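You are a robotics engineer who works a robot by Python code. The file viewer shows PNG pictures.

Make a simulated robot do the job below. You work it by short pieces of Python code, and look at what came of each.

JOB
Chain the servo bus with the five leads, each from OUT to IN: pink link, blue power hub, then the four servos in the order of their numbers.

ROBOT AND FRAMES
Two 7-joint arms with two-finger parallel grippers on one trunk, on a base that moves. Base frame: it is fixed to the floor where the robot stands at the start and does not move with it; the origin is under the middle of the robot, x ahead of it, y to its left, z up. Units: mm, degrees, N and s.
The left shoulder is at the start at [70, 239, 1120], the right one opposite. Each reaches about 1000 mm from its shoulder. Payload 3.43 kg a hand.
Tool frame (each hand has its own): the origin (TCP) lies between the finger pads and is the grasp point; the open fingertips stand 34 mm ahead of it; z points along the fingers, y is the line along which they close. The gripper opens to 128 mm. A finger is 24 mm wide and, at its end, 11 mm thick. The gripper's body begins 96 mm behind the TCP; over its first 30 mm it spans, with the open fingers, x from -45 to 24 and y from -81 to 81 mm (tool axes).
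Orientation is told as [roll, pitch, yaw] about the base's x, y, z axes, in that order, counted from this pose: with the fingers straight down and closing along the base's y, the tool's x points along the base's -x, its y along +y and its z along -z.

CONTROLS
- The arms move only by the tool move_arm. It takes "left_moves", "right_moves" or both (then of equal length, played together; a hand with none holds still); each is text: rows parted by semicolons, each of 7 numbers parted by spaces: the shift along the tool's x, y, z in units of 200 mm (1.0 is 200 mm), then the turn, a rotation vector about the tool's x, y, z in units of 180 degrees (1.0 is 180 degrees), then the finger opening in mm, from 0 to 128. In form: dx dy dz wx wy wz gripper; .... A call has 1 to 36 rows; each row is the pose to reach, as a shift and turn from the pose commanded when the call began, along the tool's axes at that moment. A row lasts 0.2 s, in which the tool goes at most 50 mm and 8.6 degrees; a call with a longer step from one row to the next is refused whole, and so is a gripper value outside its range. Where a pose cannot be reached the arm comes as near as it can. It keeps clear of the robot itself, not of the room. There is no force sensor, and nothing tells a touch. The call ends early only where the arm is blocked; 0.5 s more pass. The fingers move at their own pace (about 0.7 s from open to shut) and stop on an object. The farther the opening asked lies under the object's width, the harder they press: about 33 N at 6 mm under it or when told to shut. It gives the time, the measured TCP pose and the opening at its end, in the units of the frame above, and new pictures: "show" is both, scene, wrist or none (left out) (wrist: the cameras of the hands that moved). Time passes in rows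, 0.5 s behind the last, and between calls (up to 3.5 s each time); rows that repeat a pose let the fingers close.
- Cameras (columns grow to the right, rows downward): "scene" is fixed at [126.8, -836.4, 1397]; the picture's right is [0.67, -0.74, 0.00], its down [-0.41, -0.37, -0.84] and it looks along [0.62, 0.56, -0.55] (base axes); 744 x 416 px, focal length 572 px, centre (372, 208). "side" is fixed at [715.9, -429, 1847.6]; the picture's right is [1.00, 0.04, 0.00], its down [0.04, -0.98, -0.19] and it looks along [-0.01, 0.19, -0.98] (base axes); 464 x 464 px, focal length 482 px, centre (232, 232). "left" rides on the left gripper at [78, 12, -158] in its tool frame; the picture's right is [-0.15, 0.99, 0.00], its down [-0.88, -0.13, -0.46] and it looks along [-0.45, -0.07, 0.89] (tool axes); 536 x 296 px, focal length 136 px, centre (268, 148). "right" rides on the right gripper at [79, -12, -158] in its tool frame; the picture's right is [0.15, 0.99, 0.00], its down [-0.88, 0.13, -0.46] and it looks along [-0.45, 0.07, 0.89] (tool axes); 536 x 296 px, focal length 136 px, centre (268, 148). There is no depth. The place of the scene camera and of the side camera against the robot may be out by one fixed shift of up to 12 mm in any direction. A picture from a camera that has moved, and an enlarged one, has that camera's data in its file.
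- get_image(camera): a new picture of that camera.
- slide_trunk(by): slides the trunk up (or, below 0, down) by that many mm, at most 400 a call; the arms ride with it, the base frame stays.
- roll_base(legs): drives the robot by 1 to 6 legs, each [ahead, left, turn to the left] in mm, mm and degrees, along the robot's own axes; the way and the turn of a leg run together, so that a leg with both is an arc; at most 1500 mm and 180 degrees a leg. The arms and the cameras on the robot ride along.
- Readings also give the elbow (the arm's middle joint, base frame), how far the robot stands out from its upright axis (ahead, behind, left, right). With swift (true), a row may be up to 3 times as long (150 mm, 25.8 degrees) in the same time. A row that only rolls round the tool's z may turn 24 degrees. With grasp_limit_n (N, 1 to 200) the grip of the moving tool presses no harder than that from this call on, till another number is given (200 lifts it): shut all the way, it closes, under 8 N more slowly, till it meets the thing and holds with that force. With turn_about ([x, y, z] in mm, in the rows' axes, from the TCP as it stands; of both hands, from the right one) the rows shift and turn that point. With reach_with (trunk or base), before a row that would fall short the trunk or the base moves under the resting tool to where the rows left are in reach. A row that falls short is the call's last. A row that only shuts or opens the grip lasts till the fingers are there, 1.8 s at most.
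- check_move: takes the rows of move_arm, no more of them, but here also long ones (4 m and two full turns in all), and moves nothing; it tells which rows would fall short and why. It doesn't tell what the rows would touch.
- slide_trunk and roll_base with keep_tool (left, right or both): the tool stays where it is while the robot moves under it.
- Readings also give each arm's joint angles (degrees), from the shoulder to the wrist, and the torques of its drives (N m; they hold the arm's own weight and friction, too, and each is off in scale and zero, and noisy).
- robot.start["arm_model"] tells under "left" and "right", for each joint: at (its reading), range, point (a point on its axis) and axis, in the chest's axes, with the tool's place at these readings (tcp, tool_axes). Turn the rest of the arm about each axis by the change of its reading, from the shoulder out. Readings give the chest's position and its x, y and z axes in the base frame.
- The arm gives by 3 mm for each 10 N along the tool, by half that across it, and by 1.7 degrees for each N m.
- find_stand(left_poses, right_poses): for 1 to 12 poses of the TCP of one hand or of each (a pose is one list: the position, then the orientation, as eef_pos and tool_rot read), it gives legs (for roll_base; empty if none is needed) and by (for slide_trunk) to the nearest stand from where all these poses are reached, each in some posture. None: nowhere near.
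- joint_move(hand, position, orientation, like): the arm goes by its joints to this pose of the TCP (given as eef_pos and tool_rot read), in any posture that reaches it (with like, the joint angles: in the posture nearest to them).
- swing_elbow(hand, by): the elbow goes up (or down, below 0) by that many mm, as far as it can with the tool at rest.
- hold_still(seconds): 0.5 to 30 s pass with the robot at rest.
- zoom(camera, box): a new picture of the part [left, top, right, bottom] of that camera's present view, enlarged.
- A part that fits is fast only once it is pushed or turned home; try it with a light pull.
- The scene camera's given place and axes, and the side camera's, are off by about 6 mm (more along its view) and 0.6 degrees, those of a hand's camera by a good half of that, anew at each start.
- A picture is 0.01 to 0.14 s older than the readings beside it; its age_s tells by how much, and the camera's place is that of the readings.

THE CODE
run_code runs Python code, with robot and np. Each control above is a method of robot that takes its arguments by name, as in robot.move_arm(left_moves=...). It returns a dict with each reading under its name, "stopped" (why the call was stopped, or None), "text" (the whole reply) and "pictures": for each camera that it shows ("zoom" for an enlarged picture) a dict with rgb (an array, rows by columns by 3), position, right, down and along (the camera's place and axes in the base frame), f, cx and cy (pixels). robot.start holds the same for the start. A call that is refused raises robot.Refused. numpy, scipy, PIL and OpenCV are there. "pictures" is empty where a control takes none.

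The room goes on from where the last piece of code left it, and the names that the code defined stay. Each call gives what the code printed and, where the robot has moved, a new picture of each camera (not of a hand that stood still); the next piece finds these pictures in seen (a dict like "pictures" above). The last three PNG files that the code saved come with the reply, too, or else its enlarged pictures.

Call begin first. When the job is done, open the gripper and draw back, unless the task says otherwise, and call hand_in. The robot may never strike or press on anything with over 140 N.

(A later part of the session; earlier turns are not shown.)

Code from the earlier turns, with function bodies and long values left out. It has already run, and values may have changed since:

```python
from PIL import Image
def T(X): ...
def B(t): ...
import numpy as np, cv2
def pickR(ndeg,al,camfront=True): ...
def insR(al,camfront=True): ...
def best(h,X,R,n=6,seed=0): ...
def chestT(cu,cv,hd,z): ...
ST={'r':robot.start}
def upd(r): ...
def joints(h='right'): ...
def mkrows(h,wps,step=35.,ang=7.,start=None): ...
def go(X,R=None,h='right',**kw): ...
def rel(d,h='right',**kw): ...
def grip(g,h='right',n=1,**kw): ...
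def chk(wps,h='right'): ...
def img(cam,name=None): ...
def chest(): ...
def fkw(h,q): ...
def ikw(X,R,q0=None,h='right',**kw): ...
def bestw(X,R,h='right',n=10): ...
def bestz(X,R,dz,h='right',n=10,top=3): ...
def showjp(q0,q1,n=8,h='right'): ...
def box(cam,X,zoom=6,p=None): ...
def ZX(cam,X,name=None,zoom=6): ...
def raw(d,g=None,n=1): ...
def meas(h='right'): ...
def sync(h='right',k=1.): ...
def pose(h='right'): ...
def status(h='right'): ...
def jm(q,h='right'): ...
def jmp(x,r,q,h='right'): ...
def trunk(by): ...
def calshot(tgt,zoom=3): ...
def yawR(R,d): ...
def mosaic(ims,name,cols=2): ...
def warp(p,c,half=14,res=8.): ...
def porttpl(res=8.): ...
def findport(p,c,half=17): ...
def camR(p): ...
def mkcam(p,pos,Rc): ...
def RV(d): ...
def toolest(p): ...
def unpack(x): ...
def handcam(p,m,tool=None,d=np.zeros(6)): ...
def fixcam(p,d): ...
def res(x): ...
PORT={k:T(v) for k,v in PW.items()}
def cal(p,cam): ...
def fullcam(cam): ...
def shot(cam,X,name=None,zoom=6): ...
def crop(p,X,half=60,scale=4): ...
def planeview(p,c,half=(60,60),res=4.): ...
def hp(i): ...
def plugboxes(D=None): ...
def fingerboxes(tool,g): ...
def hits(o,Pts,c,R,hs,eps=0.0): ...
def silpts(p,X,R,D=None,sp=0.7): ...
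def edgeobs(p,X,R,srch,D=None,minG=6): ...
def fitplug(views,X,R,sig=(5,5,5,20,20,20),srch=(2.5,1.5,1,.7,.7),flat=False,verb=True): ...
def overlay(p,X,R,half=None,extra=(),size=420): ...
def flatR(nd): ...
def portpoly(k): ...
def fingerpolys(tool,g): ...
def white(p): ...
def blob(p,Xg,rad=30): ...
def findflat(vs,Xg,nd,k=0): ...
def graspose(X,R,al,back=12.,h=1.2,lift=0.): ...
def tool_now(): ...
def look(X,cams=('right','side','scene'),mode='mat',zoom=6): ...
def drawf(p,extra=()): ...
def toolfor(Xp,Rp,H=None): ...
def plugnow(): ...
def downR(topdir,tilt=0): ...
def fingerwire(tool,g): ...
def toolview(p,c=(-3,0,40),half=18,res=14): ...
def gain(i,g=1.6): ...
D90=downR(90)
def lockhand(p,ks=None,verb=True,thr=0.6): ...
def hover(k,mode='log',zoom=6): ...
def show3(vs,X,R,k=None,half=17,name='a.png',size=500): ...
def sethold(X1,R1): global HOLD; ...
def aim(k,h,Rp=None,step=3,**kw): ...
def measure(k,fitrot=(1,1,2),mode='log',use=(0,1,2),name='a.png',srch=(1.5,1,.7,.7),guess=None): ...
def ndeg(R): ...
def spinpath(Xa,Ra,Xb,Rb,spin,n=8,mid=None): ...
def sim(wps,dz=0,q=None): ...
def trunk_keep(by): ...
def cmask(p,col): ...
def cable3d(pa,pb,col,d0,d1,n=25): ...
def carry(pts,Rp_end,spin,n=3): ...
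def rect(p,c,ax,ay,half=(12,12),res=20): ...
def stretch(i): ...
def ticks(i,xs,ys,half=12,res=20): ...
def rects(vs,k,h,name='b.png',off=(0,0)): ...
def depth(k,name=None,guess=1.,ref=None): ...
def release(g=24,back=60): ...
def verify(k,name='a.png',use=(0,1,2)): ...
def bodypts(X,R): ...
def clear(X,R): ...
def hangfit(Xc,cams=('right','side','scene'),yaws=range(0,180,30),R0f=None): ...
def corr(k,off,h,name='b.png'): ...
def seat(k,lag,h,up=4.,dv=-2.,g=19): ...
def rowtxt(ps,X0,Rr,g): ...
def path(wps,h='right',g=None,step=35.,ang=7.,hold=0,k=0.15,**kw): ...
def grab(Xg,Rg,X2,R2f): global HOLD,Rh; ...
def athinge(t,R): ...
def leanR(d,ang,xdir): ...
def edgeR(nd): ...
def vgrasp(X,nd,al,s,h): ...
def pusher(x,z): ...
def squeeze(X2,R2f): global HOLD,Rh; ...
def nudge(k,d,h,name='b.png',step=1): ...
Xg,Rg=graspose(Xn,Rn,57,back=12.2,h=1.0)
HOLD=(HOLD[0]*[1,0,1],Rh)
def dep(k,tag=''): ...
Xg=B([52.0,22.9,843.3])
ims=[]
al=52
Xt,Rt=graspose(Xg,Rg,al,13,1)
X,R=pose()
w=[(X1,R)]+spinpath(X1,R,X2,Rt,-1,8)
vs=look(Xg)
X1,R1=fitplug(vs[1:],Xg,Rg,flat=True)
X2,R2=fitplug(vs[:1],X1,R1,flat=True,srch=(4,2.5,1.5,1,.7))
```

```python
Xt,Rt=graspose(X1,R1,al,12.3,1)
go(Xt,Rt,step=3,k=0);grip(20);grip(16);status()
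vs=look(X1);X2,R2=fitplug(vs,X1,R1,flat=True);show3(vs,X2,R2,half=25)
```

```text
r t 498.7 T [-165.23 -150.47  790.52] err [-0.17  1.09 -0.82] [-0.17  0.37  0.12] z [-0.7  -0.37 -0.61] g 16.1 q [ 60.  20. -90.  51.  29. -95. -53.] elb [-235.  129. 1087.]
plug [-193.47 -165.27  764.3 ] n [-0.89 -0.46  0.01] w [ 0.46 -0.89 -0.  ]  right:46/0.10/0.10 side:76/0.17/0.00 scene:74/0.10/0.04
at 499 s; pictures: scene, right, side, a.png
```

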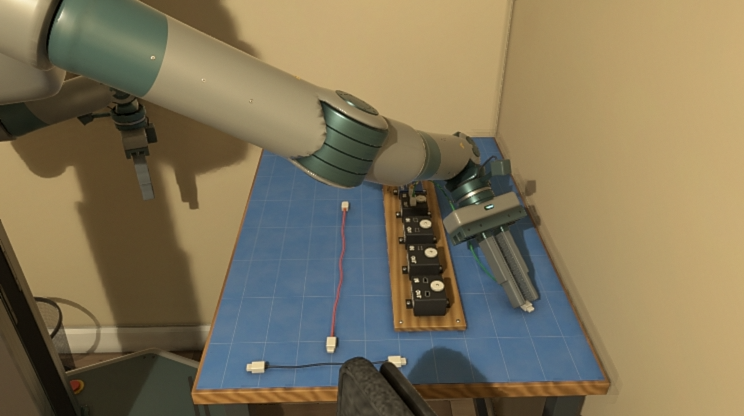

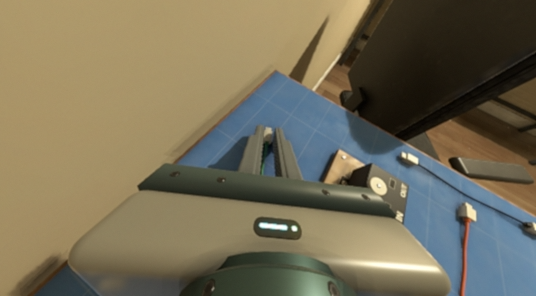

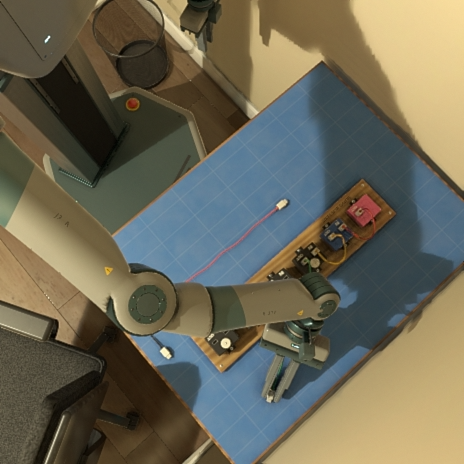

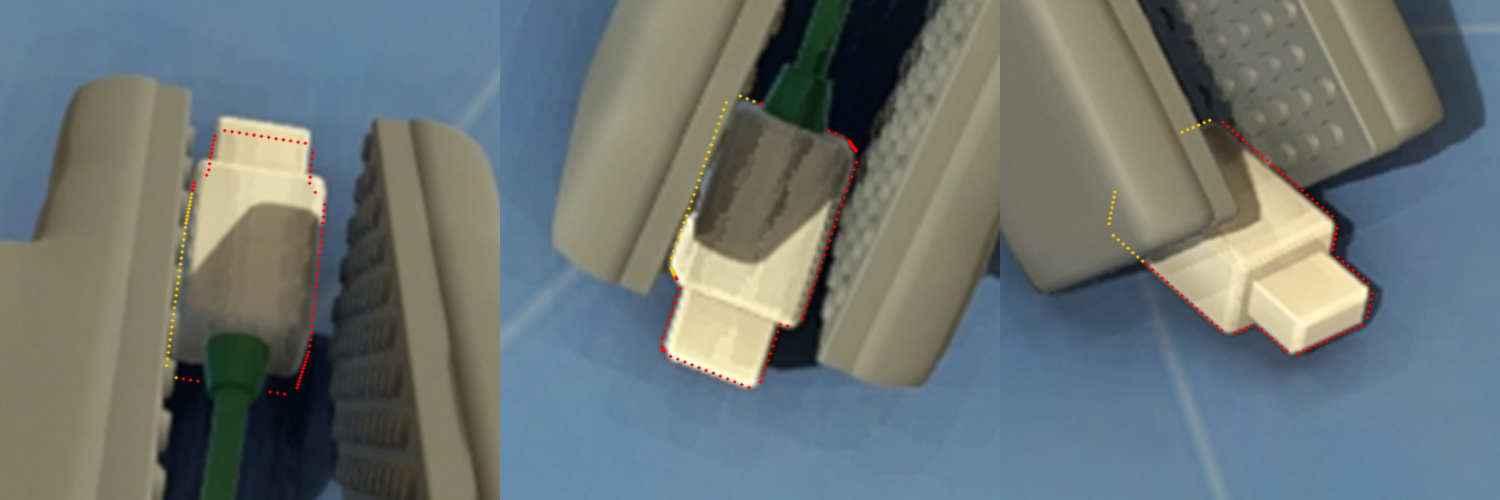

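```python
squeeze(X2+R2[:,0]*1.0,R1);print(HOLD[0])
rel([0,0,12],step=5,k=0);rel([8,8,38],step=12);status()
Xp,Rp=plugnow();vs=look(Xp);X3,R3=fitplug(vs,Xp,Rp,sig=(3,3,3,3,3,3));print(R3.T@(X3-Xp));show3(vs,X3,R3,half=25)
pts=[(-180,-130,855),(-178,-90,875),(-175,-45,880),(-170,0,860)]
w=carry(pts,D90,+1)
for dz in (0,50,90):
    print(dz);sim(w[1::2],dz)
for X_,R_ in w: print(clear(X_,R_))
```

```text
r t 500.5 T [-165.23 -150.47  790.52] err [0.37 1.81 0.38] [-0.04 -0.25  0.26] z [-0.7  -0.37 -0.61] g 11.9 q [ 60.  20. -90.  52.  29. -95. -53.] elb [-237.  128. 1091.]
[-0.64  0.   42.05]
r t 502.9 T [-157.19 -142.58  840.67] err [ 0.25 -0.64  0.83] [-0.1   0.24 -0.15] z [-0.7  -0.37 -0.61] g 11.9 q [  63.   23.  -88.   61.   30. -103.  -53.] elb [-255.  117. 1109.]
plug [-185.92 -157.54  815.51] n [-0.89 -0.46  0.01] w [ 0.45 -0.89 -0.03]  right:11/0.13/0.02 side:34/0.13/0.11 scene:61/0.08/0.06
[-0.51 -0.08  1.03]
0
[-157. -121.  870.] [  61.   30.  -82.   77.   28. -105.  -30.] e0 mg10 elb [-310.  120. 1114.] wr [ -15.  -20. 1029.]
[-159.  -96.  892.] [  57.   36.  -76.   91.   25. -107.   -8.] e0 mg8 elb [-357.  132. 1107.] wr [ -42.   18. 1062.]
[-163.  -67.  907.] [  52.   41.  -69.  103.   23. -106.   13.] e0 mg9 elb [-398.  152. 1095.] wr [ -73.   58. 1085.]
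[-166.  -36.  911.] [  45.   45.  -62.  113.   21. -104.   35.] e0 mg11 elb [-433.  178. 1078.] wr [-105.   99. 1095.]
[-168.   -4.  906.] [ 36.  47. -55. 121.  18. -99.  56.] e0 mg16 elb [-466.  212. 1059.] wr [-138.  137. 1093.]
[-170.   26.  893.] [ 25.  49. -47. 127.  15. -92.  76.] e0 mg17 elb [-496.  254. 1039.] wr [-170.  172. 1079.]
50
[-157. -121.  870.] [  57.   28.  -83.   71.   25. -100.  -29.] e0 mg15 elb [-296.  131. 1140.] wr [ -15.  -20. 1029.]
[-159.  -96.  892.] [  53.   34.  -76.   86.   22. -102.   -7.] e0 mg13 elb [-348.  143. 1134.] wr [ -42.   18. 1062.]
[-163.  -67.  907.] [  48.   39.  -69.   99.   19. -102.   14.] e0 mg13 elb [-392.  164. 1121.] wr [ -73.   58. 1085.]
[-166.  -36.  911.] [ 40.  43. -62. 109.  16. -99.  35.] e0 mg16 elb [-429.  194. 1104.] wr [-105.   99. 1095.]
[-168.   -4.  906.] [ 31.  46. -55. 116.  13. -94.  55.] e0 mg21 elb [-462.  230. 1085.] wr [-138.  137. 1093.]
[-170.   26.  893.] [ 20.  47. -47. 121.  10. -86.  75.] e0 mg23 elb [-491.  276. 1066.] wr [-170.  172. 1079.]
90
[-157. -121.  870.] [ 55.  25. -83.  65.  24. -96. -29.] e0 mg19 elb [-281.  141. 1161.] wr [ -15.  -20. 1029.]
[-159.  -96.  892.] [ 51.  32. -77.  81.  20. -98.  -6.] e0 mg17 elb [-338.  152. 1156.] wr [ -42.   18. 1062.]
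[-163.  -67.  907.] [ 45.  38. -70.  94.  17. -98.  15.] e0 mg17 elb [-385.  174. 1144.] wr [ -73.   58. 1085.]
[-166.  -36.  911.] [ 37.  41. -62. 104.  13. -95.  35.] e0 mg20 elb [-424.  205. 1127.] wr [-105.   99. 1095.]
[-168.   -4.  906.] [ 28.  44. -55. 112.  10. -90.  55.] e0 mg25 elb [-458.  244. 1108.] wr [-138.  137. 1093.]
[-170.   26.  893.] [ 17.  45. -47. 117.   6. -81.  75.] e0 mg27 elb [-486.  292. 1090.] wr [-170.  172. 1079.]
vmin -175 umax 66 zmin 878 zmin_over_row 885.0
vmin -158 umax 53 zmin 890 zmin_over_row 890.0
vmin -146 umax 42 zmin 898 zmin_over_row 898.0
vmin -127 umax 28 zmin 903 zmin_over_row 903.0
vmin -107 umax 10 zmin 911 zmin_over_row 911.0
vmin -86 umax -9 zmin 922 zmin_over_row 922.0
vmin -62 umax -24 zmin 926 zmin_over_row 932.0
vmin -37 umax -41 zmin 931 zmin_over_row 944.0
vmin -11 umax -52 zmin 939 zmin_over_row 998.0
vmin 11 umax -59 zmin 942 zmin_over_row 1000.0
vmin 29 umax -70 zmin 947 zmin_over_row 1000.0
vmin 48 umax -84 zmin 945 zmin_over_row None
at 503 s; pictures: scene, right, side, a.png
```

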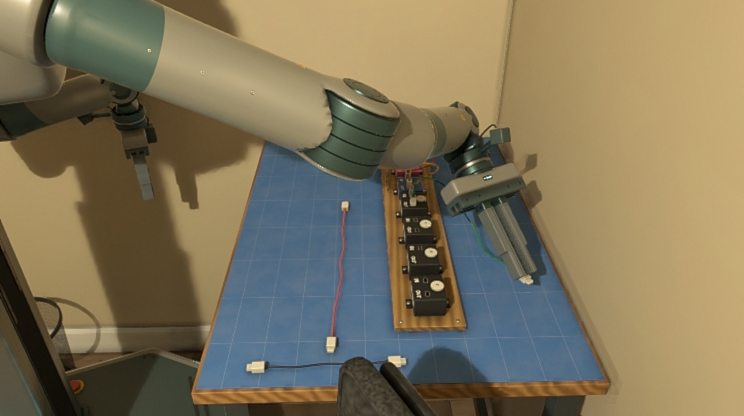

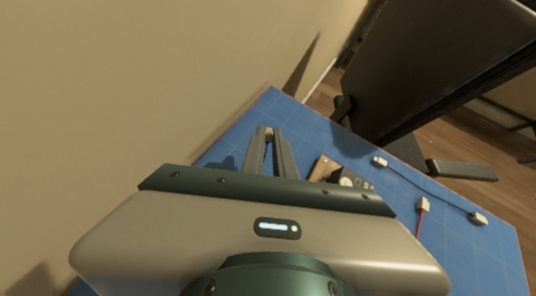

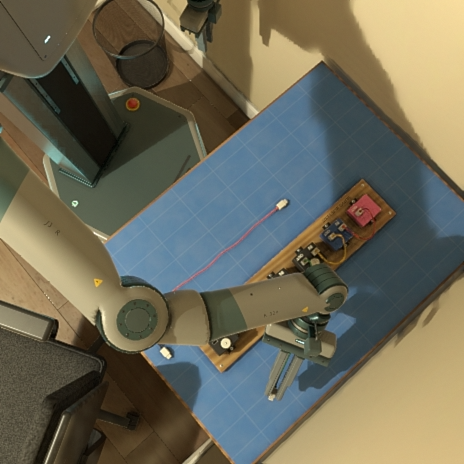

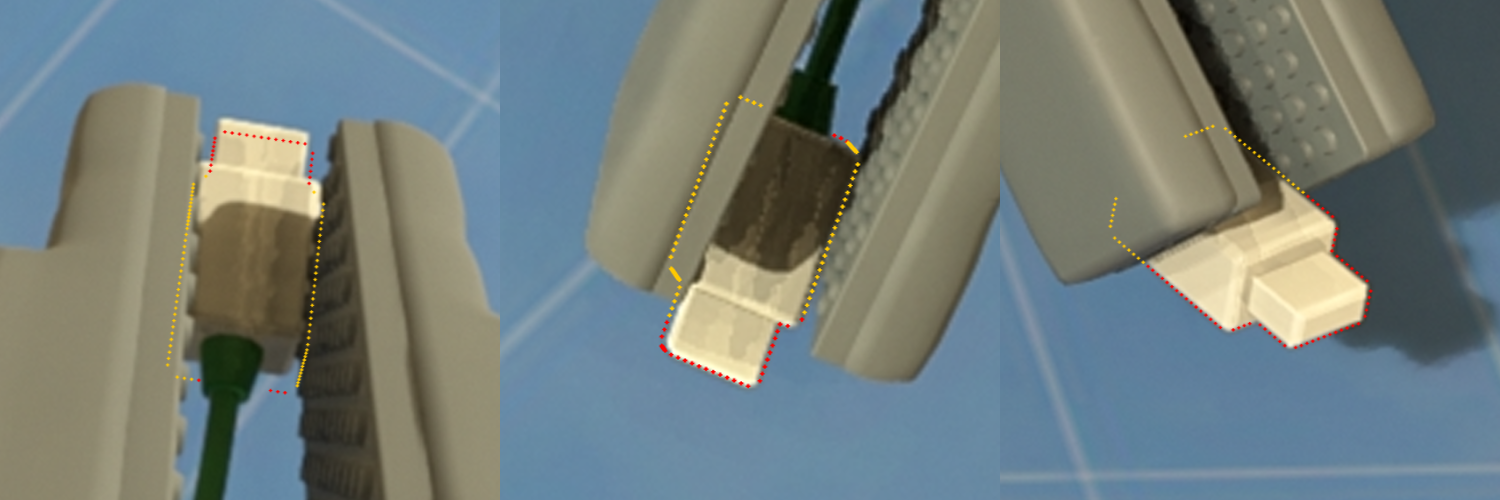

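```python
pr=cal(robot.get_image(camera='right')['pictures']['right'],'right') if False else seen['right']
ps=seen['scene'];pd=seen['side']
print(T(np.array(ps['position'])),T(np.array(pd['position'])),T(np.array(pr['position'])))
a=robot.zoom(camera='side',box=[0,270,194,464])['pictures']['zoom']
b=robot.zoom(camera='right',box=[300,0,536,170])['pictures']['zoom']
c=robot.zoom(camera='scene',box=[260,300,500,416])['pictures']['zoom']
print([p['rgb'].shape for p in (a,b,c)])
CH=(a,b,c)
mosaic([a['rgb'],b['rgb'],c['rgb']],'a.png',3)
```

```text
[-861.11  102.38 1397.  ] [-153.41   -7.95 1847.6 ] [ -82.26 -120.5  1000.8 ]
[(464, 464, 3), (296, 536, 3), (416, 744, 3)]
at 503 s; pictures: none, as the robot has not moved
```

```python
mosaic([a['rgb'],b['rgb'],c['rgb']],'chair.png',3)
```

```text
at 503 s; pictures: none, as the robot has not moved
```

View chair.png

```text
The path chair.png is not an absolute path, it should start with `/`. Maybe you meant /chair.png?
```

```python
import os;print(os.getcwd(),[f for f in os.listdir('.') if 'chair' in f or f in('a.png','b.png')])
M=np.zeros((464,464+536+744,3),np.uint8)
M[:464,:464]=CH[0]['rgb'];M[:296,464:1000]=CH[1]['rgb'];M[:416,1000:]=CH[2]['rgb']
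Image.fromarray(M).save('a.png')
```

```text
/workdir/runs/start0 ['a.png', 'chair.png', 'b.png']
at 503 s; pictures: a.png
```

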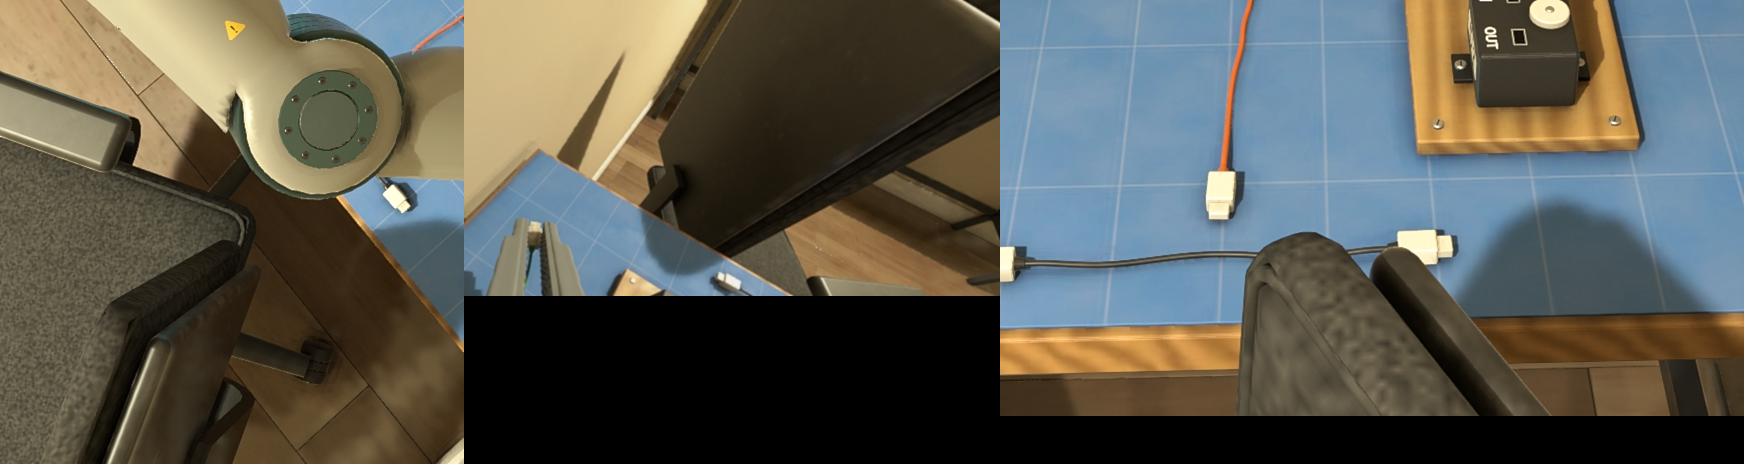

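```python
def tri2(pa,ua,pb,ub):
    A=np.zeros((3,3));bb=np.zeros(3);rs=[]
    for p,u in ((pa,ua),(pb,ub)):
        d=np.array(p['along'])+np.array(p['right'])*(u[0]-p['cx'])/p['f']+np.array(p['down'])*(u[1]-p['cy'])/p['f'];d/=np.linalg.norm(d);o=np.array(p['position']);M=np.eye(3)-np.outer(d,d);A+=M;bb+=M@o;rs.append((M,o))
    X=np.linalg.solve(A,bb);return T(X).round(),[round(np.linalg.norm(M@(X-o))) for M,o in rs]
print(tri2(CH[0],(160,340),CH[2],(395,252)),tri2(CH[0],(120,308),CH[2],(300,238)))
```

```text
(array([-469.,   75.,  952.]), [3, 3]) (array([-474.,  108.,  965.]), [0, 0])
at 503 s; pictures: none, as the robot has not moved
```

```python
Xp,Rp=plugnow();sethold(Xp+Rp[:,0]*0.6+Rp[:,2]*0.5,Rp)
trunk_keep(70);status()
pts=[(-180,-130,855),(-178,-90,875),(-175,-45,880),(-170,0,860)]
w=carry(pts,D90,+1)
path(w[:6],step=20,ang=6);status()
```

```text
r t 504.7 T [-156.12 -142.34  840.93] err [1.07 0.24 0.27] [ 0.03  0.05 -0.06] z [-0.7  -0.37 -0.61] g 11.9 q [ 59.  18. -91.  48.  30. -94. -52.] elb [-217.  136. 1150.]
r t 507.7 T [-161.99  -67.87  907.16] err [-0.88 -1.3   1.14] [0.09 0.01 0.27] z [-0.38 -0.53 -0.76] g 11.9 q [  47.   39.  -70.   98.   19. -100.   15.] elb [-393.  167. 1134.]
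at 508 s; pictures: scene, right, left, side
```

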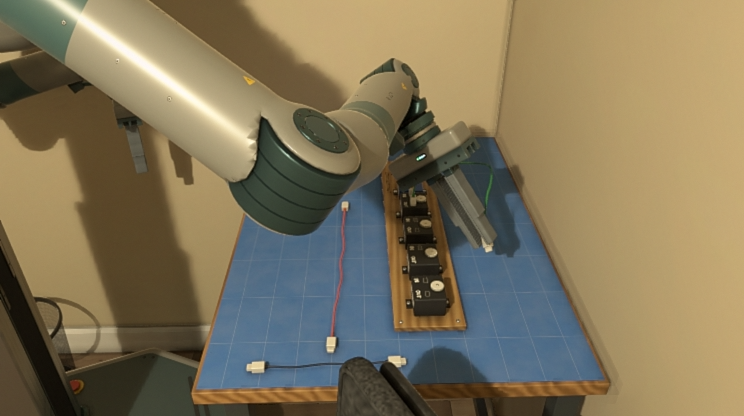

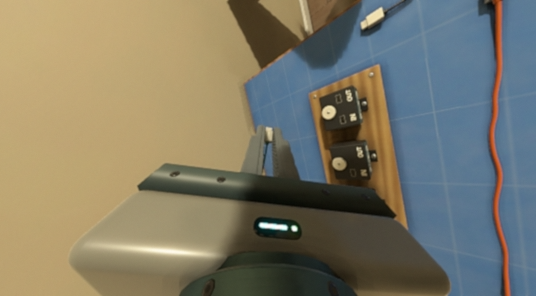

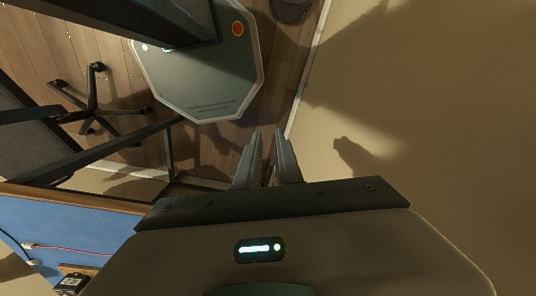

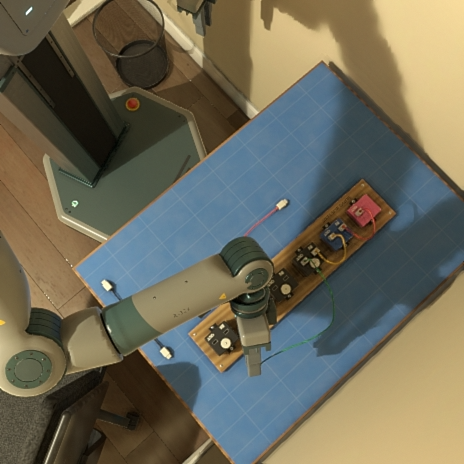

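```python
path(w[6:],step=20,ang=6);status()
k='D_in'
aim(k,20,step=6);status()
X1,R1=measure(k,fitrot=(1,1,3),srch=(2.5,1.5,1,.7,.7));rects(ST['vs'],k,20)
```

```text
r t 511.6 T [-170.2    26.02  893.52] err [-1.14  0.72  0.98] [ 0.17 -0.13 -0.  ] z [ 0.   -0.62 -0.79] g 11.9 q [ 19.  47. -47. 120.   8. -85.  76.] elb [-491.  280. 1076.]
r t 513.2 T [-170.05   25.89  859.06] err [-0.06 -0.46  1.24] [-0.1   0.   -0.13] z [-0.   -0.62 -0.79] g 11.9 q [ 17.  45. -48. 116.   5. -81.  76.] elb [-486.  289. 1065.]
lock [('D_out', 0.82), ('D_in', 0.81)] tool-cmd [1.06 0.02 1.18] res 0.20400000000000001
plug [-168.75    0.62  827.41] n [ 0.02  0.01 -1.  ] w [-1.    0.   -0.02]  right:23/0.14/-0.07 side:35/0.13/-0.13 scene:40/0.07/0.07
cmd [-0. -0. 20.] offset [ 1.31  0.62 21.7 ] tip [ 1.42  0.71 14.7 ] tq [11.81, 8.85, 5.88, 6.9, -0.55, 0.32, 0.12]
at 513 s; pictures: scene, right, side, a.png, b.png
```

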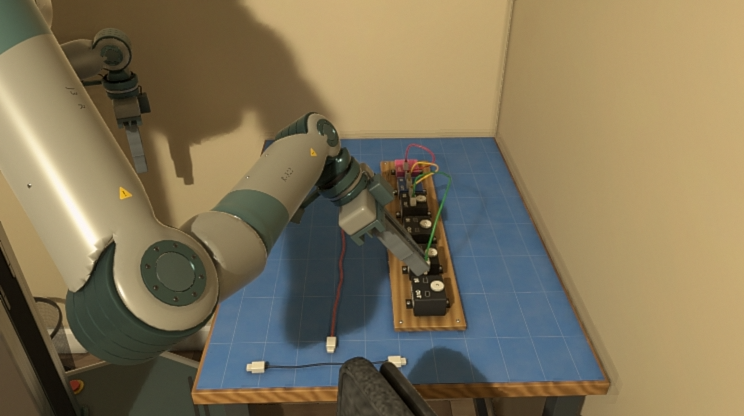

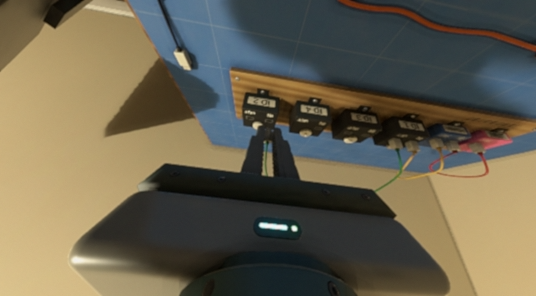

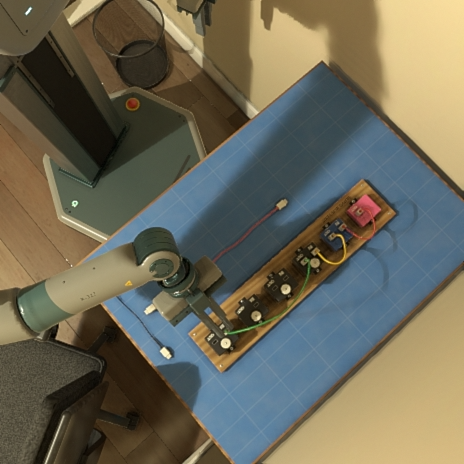

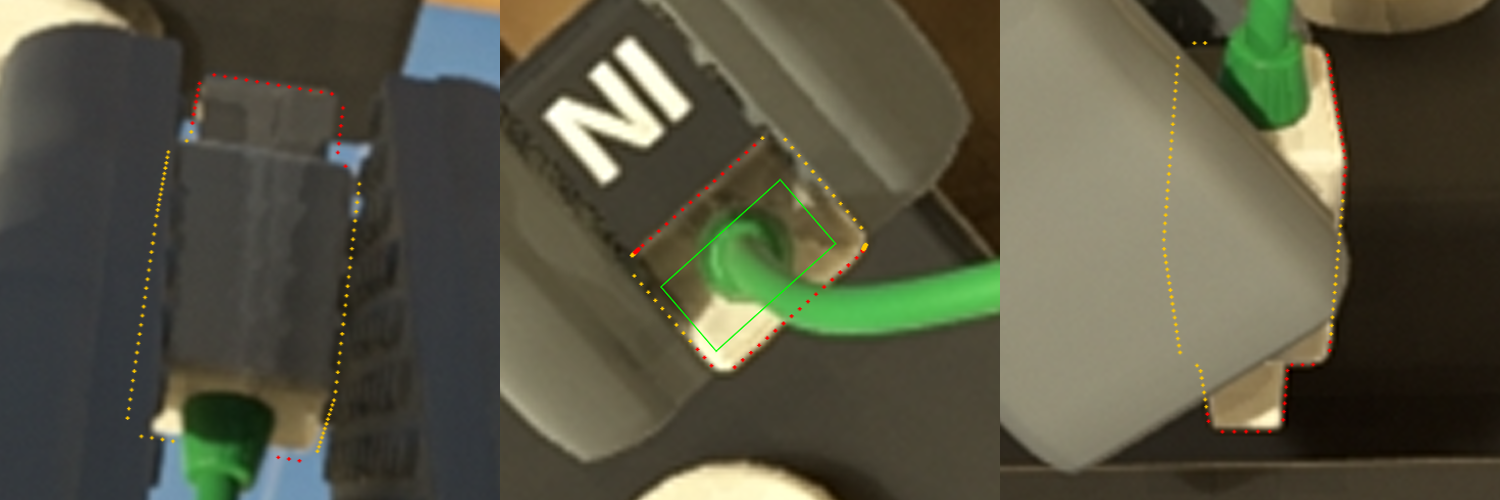

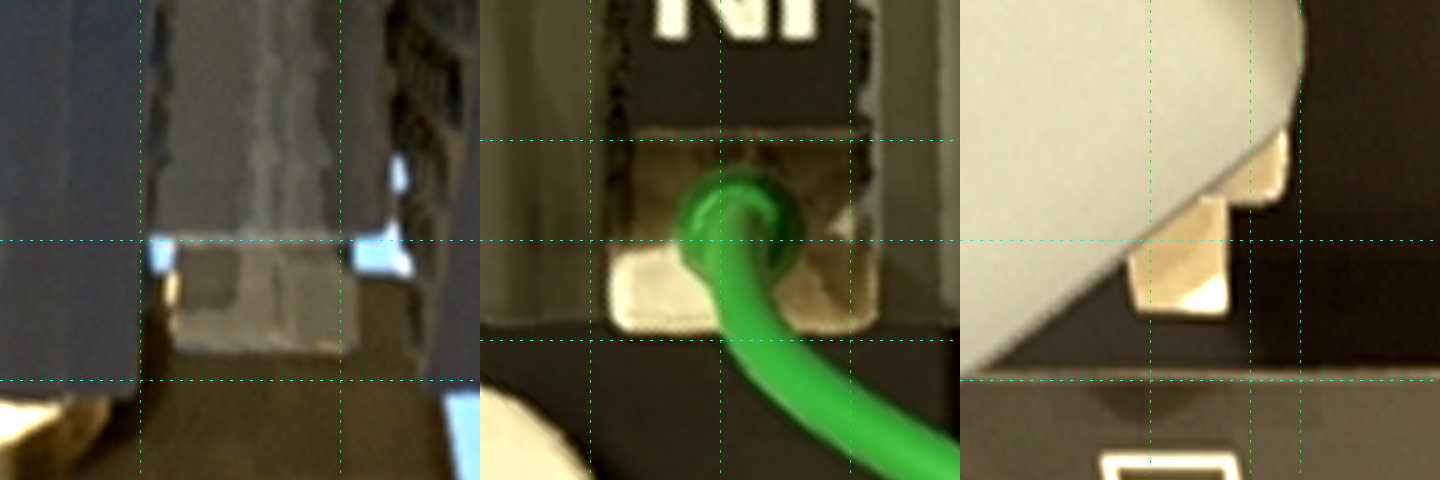

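```python
Xp,Rp=plugnow();sethold(B(PORT[k]+[1.1,0.5,21.2]),Rp)
aim(k,10);status()
X1,R1=measure(k,fitrot=(1,1,3),srch=(2.5,1.5,1,.7,.7));rects(ST['vs'],k,10)
```

```text
r t 514.6 T [-171.15   25.39  847.86] err [-0.33  1.35  0.24] [ 0.1  -0.08 -0.07] z [-0.   -0.62 -0.79] g 11.9 q [ 17.  45. -49. 114.   5. -79.  77.] elb [-484.  291. 1066.]
lock [('D_out', 0.82)] tool-cmd [0.04 0.34 0.3 ] res 0.012
plug [-171.1     0.56  815.78] n [-0.01 -0.01 -1.  ] w [-1.   -0.    0.01]  right:19/0.33/-0.33 side:37/0.06/-0.06 scene:35/0.10/-0.09
cmd [ 0. -0. 10.] offset [-1.04  0.56 10.07] tip [-1.08  0.48  3.07] tq [12.43, 8.96, 5.45, 6.8, -0.7, 0.19, 0.11]
at 515 s; pictures: scene, right, side, a.png, b.png
```

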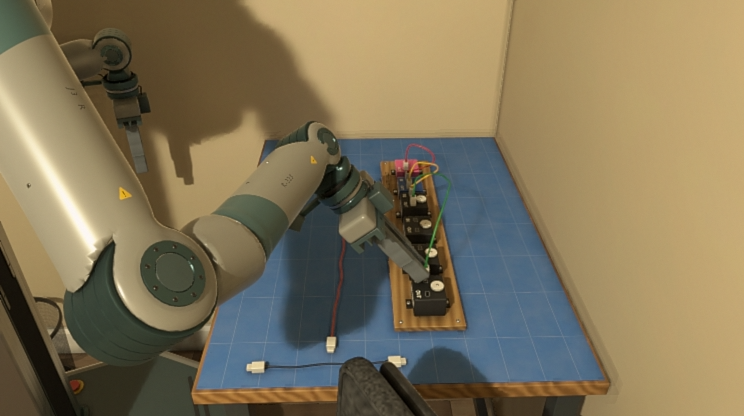

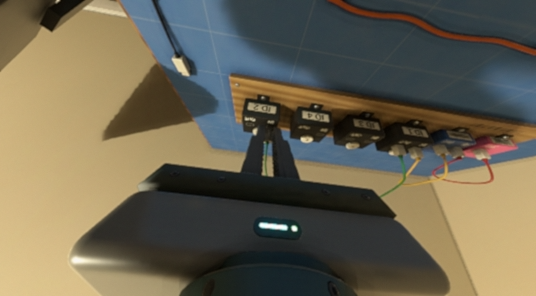

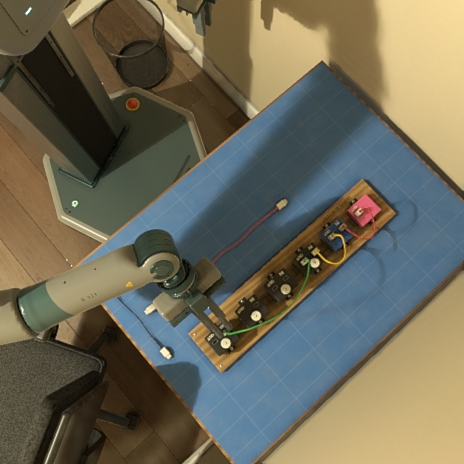

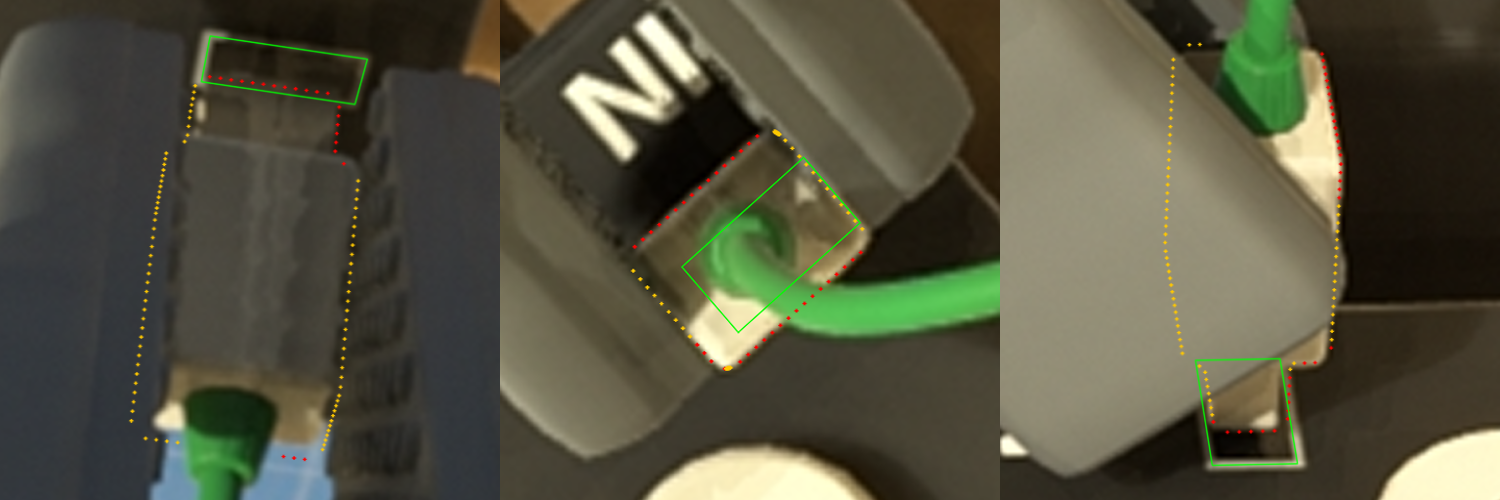

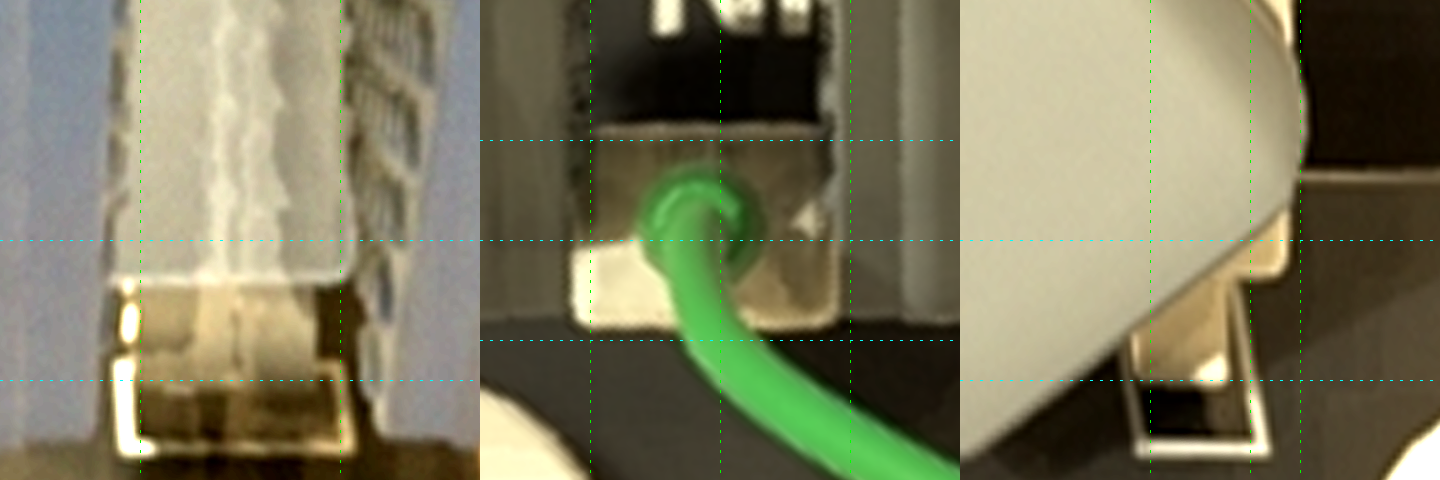

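```python
corr(k,[-0.6,0.65,10.1],8.2);status()
```

```text
lock [('D_out', 0.81)] tool-cmd [0.24 0.09 0.66] res 0.009
r t 515.2 T [-170.55   24.74  845.96] err [0.29 1.25 1.34] [ 0.1  -0.08 -0.07] z [-0.   -0.62 -0.79] g 11.9 q [ 17.  45. -49. 114.   5. -79.  77.] elb [-486.  290. 1064.]
at 515 s; pictures: scene, side, b.png
```

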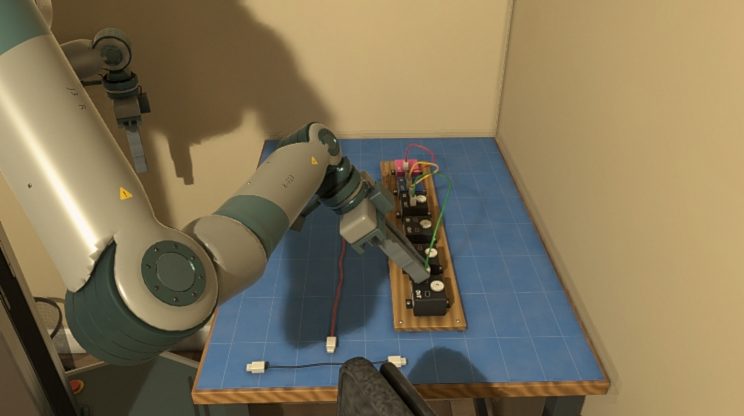

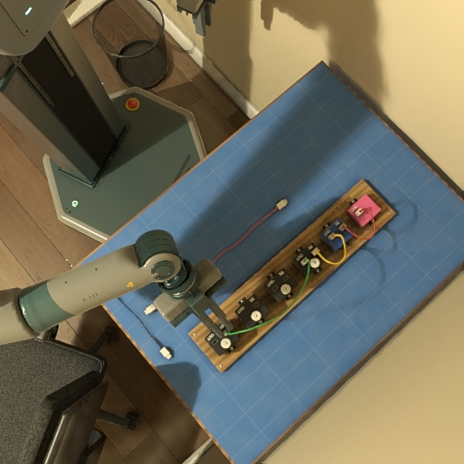

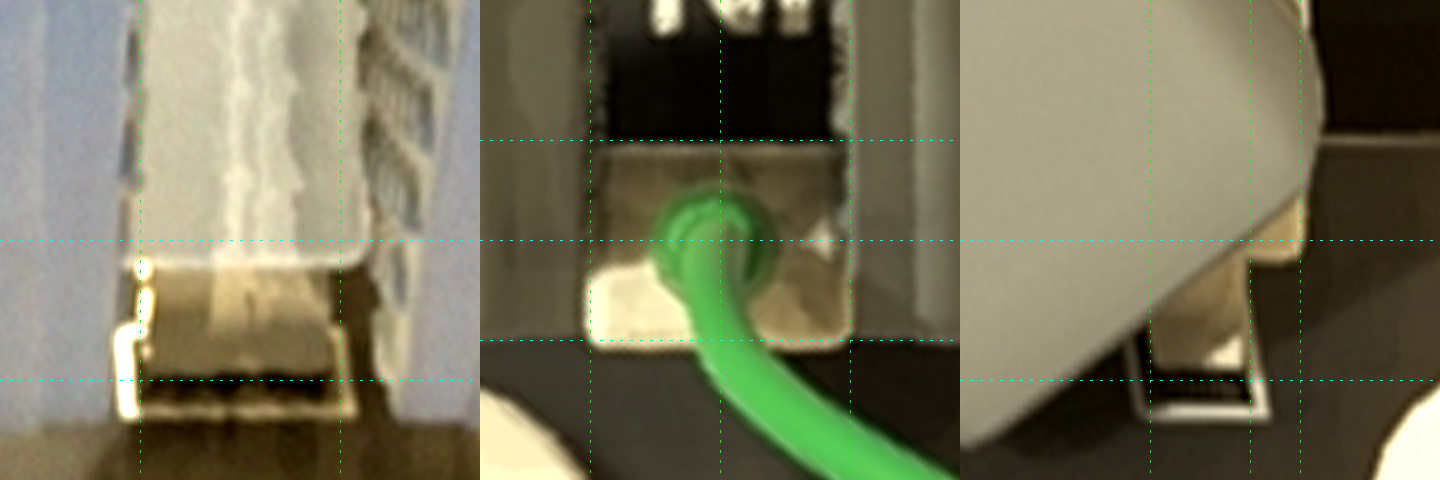

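```python
nudge(k,[0,0,-5],3.5,name='a.png');status()
nudge(k,[0,0,-4],0,name='b.png');status()
```

```text
lock [('D_out', 0.73)] tool-cmd [ 0.46 -0.54  2.45] res 0.063
tq [10.08, 8.08, 4.42, 5.31, 0.13, 0.2, 0.18]
r t 516.3 T [-170.55   24.74  840.96] err [-0.61  0.45  2.64] [-0.3   0.   -0.23] z [-0.   -0.62 -0.79] g 11.9 q [ 17.  45. -49. 114.   4. -78.  77.] elb [-485.  294. 1062.]
lock [('D_out', 0.65)] tool-cmd [ 0.5  -0.77  4.2 ] res 0.099
tq [8.51, 7.78, 3.43, 4.82, 0.77, 0.47, 0.14]
r t 517.3 T [-170.55   24.74  836.96] err [0.42 1.68 5.54] [-0.5   0.   -0.23] z [-0.   -0.62 -0.79] g 11.9 q [ 16.  44. -49. 113.   3. -78.  77.] elb [-482.  296. 1056.]
at 517 s; pictures: scene, right, side, a.png, b.png
```

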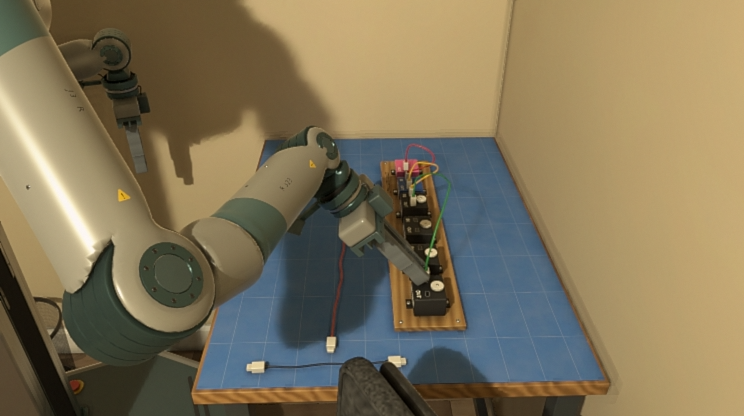

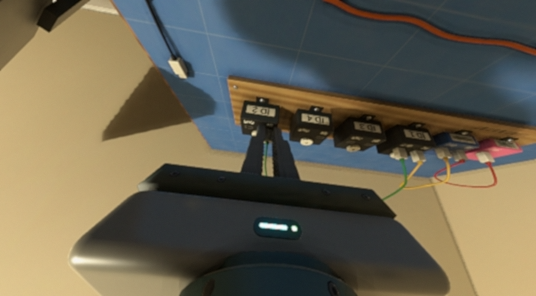

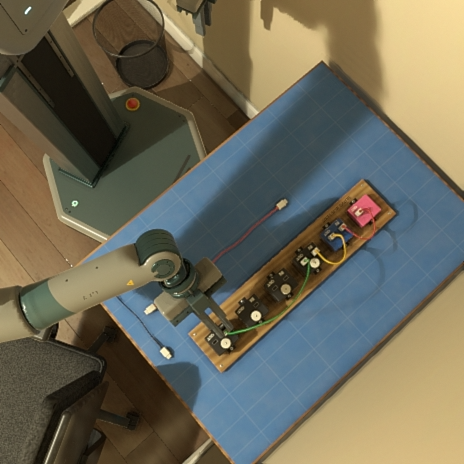

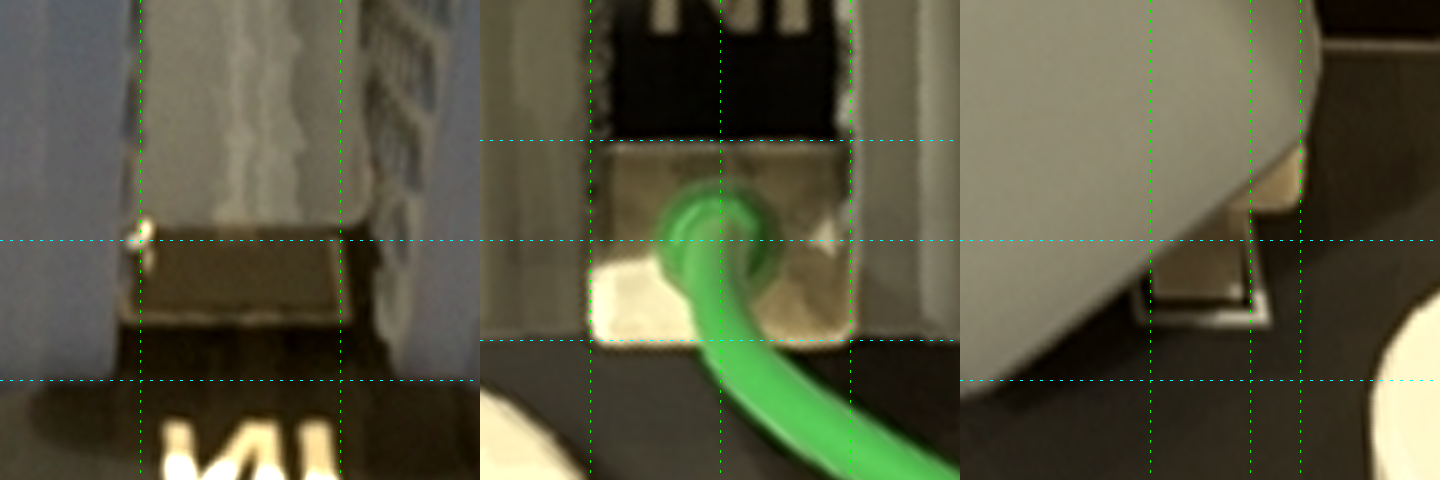

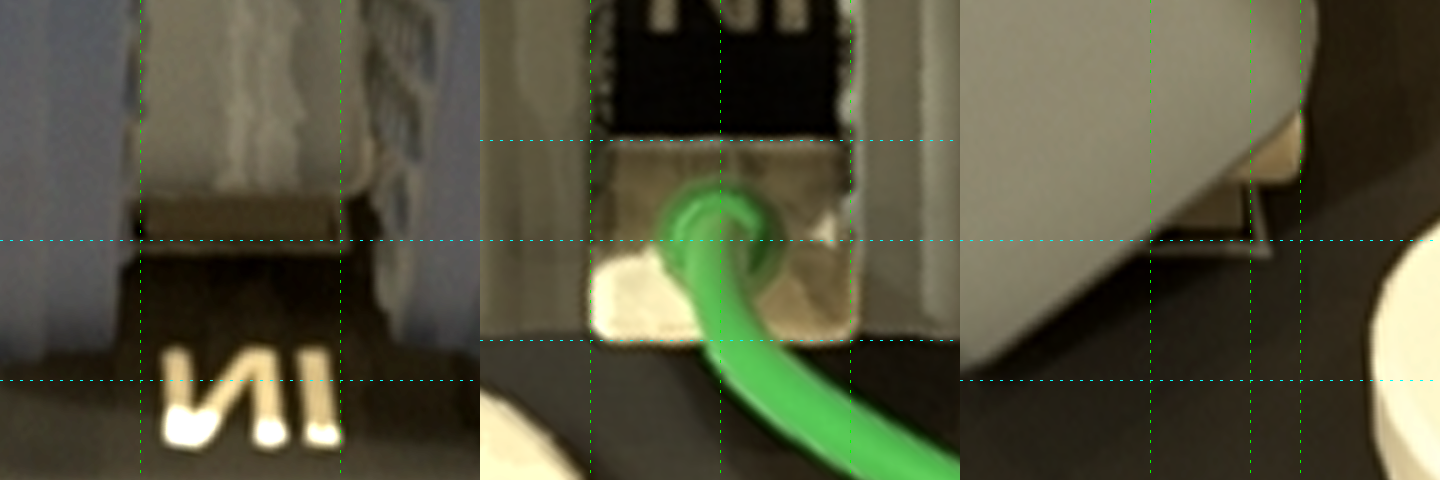

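```python
def seat2(k,lag,h,up=6.,dv=-3.,g=19):
    global ims
    ims=[];dep(k,'start')
    rel([0,0,lag],step=2,k=0);grip(g);rel([0,dv,up],step=2,k=0);grip(0);dep(k,'regripped')
    rel([0,0,-(h+9)],step=1.5,k=0);dep(k,'pushed')
    rel([0,0,9],step=2,k=0);rel([0,0,1.4],step=1,k=0);dep(k,'pulled')
    rel([0,0,-10.4],step=1.5,k=0);dep(k,'pushed again')
    rel([0,0,7.5],step=1.5,k=0);dep(k,'eased');status()
    im=np.array(Image.open('t.png'))[:,:,:3];mosaic(ims,'b.png',3);Image.fromarray(im).save('a.png')
rel([0,0,-2.5],step=1.5,k=0)
seat2(k,5,2.6,up=6.5,dv=-3.5)
```

```text
lock [('D_out', 0.65)] tool-cmd [ 0.45 -0.95  4.64] res 0.099
start tq [7.64, 7.61, 2.69, 4.18, 0.94, 0.25, -0.04] lag [-0.  -0.2  5.8]
lock [('D_out', 0.81)] tool-cmd [0.56 0.59 0.23] res 0.012
regripped tq [13.03, 7.9, 5.52, 6.93, -0.5, 0.41, 0.1] lag [ 1.3  0.9 -0.4]
no ports
pushed tq [5.72, 5.52, 1.47, 1.85, 1.69, 0.78, 0.15] lag [ 0.3  1.7 10.5]
lock [('D_out', 0.82)] tool-cmd [ 0.67  0.45 -0.39] res 0.021
pulled tq [14.15, 9.96, 7.59, 7.5, -0.94, 0.56, 0.12] lag [ 1.4  1.5 -1.2]
no ports
pushed again tq [6.65, 5.08, 1.64, 2.43, 1.54, 1.2, 0.13] lag [ 1.2  0.8 10.1]
lock [('D_out', 0.75)] tool-cmd [ 0.79 -0.1   1.89] res 0.018
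eased tq [11.83, 6.99, 4.8, 6.26, 0.09, 1.01, 0.15] lag [1.2 0.4 2.9]
r t 527.6 T [-170.55   21.24  841.86] err [1.25 0.39 2.94] [-0.1   0.24 -0.41] z [-0.   -0.62 -0.79] g 11.9 q [ 17.  44. -48. 113.   4. -79.  76.] elb [-482.  294. 1057.]
at 528 s; pictures: scene, side, t.png, b.png, a.png
```

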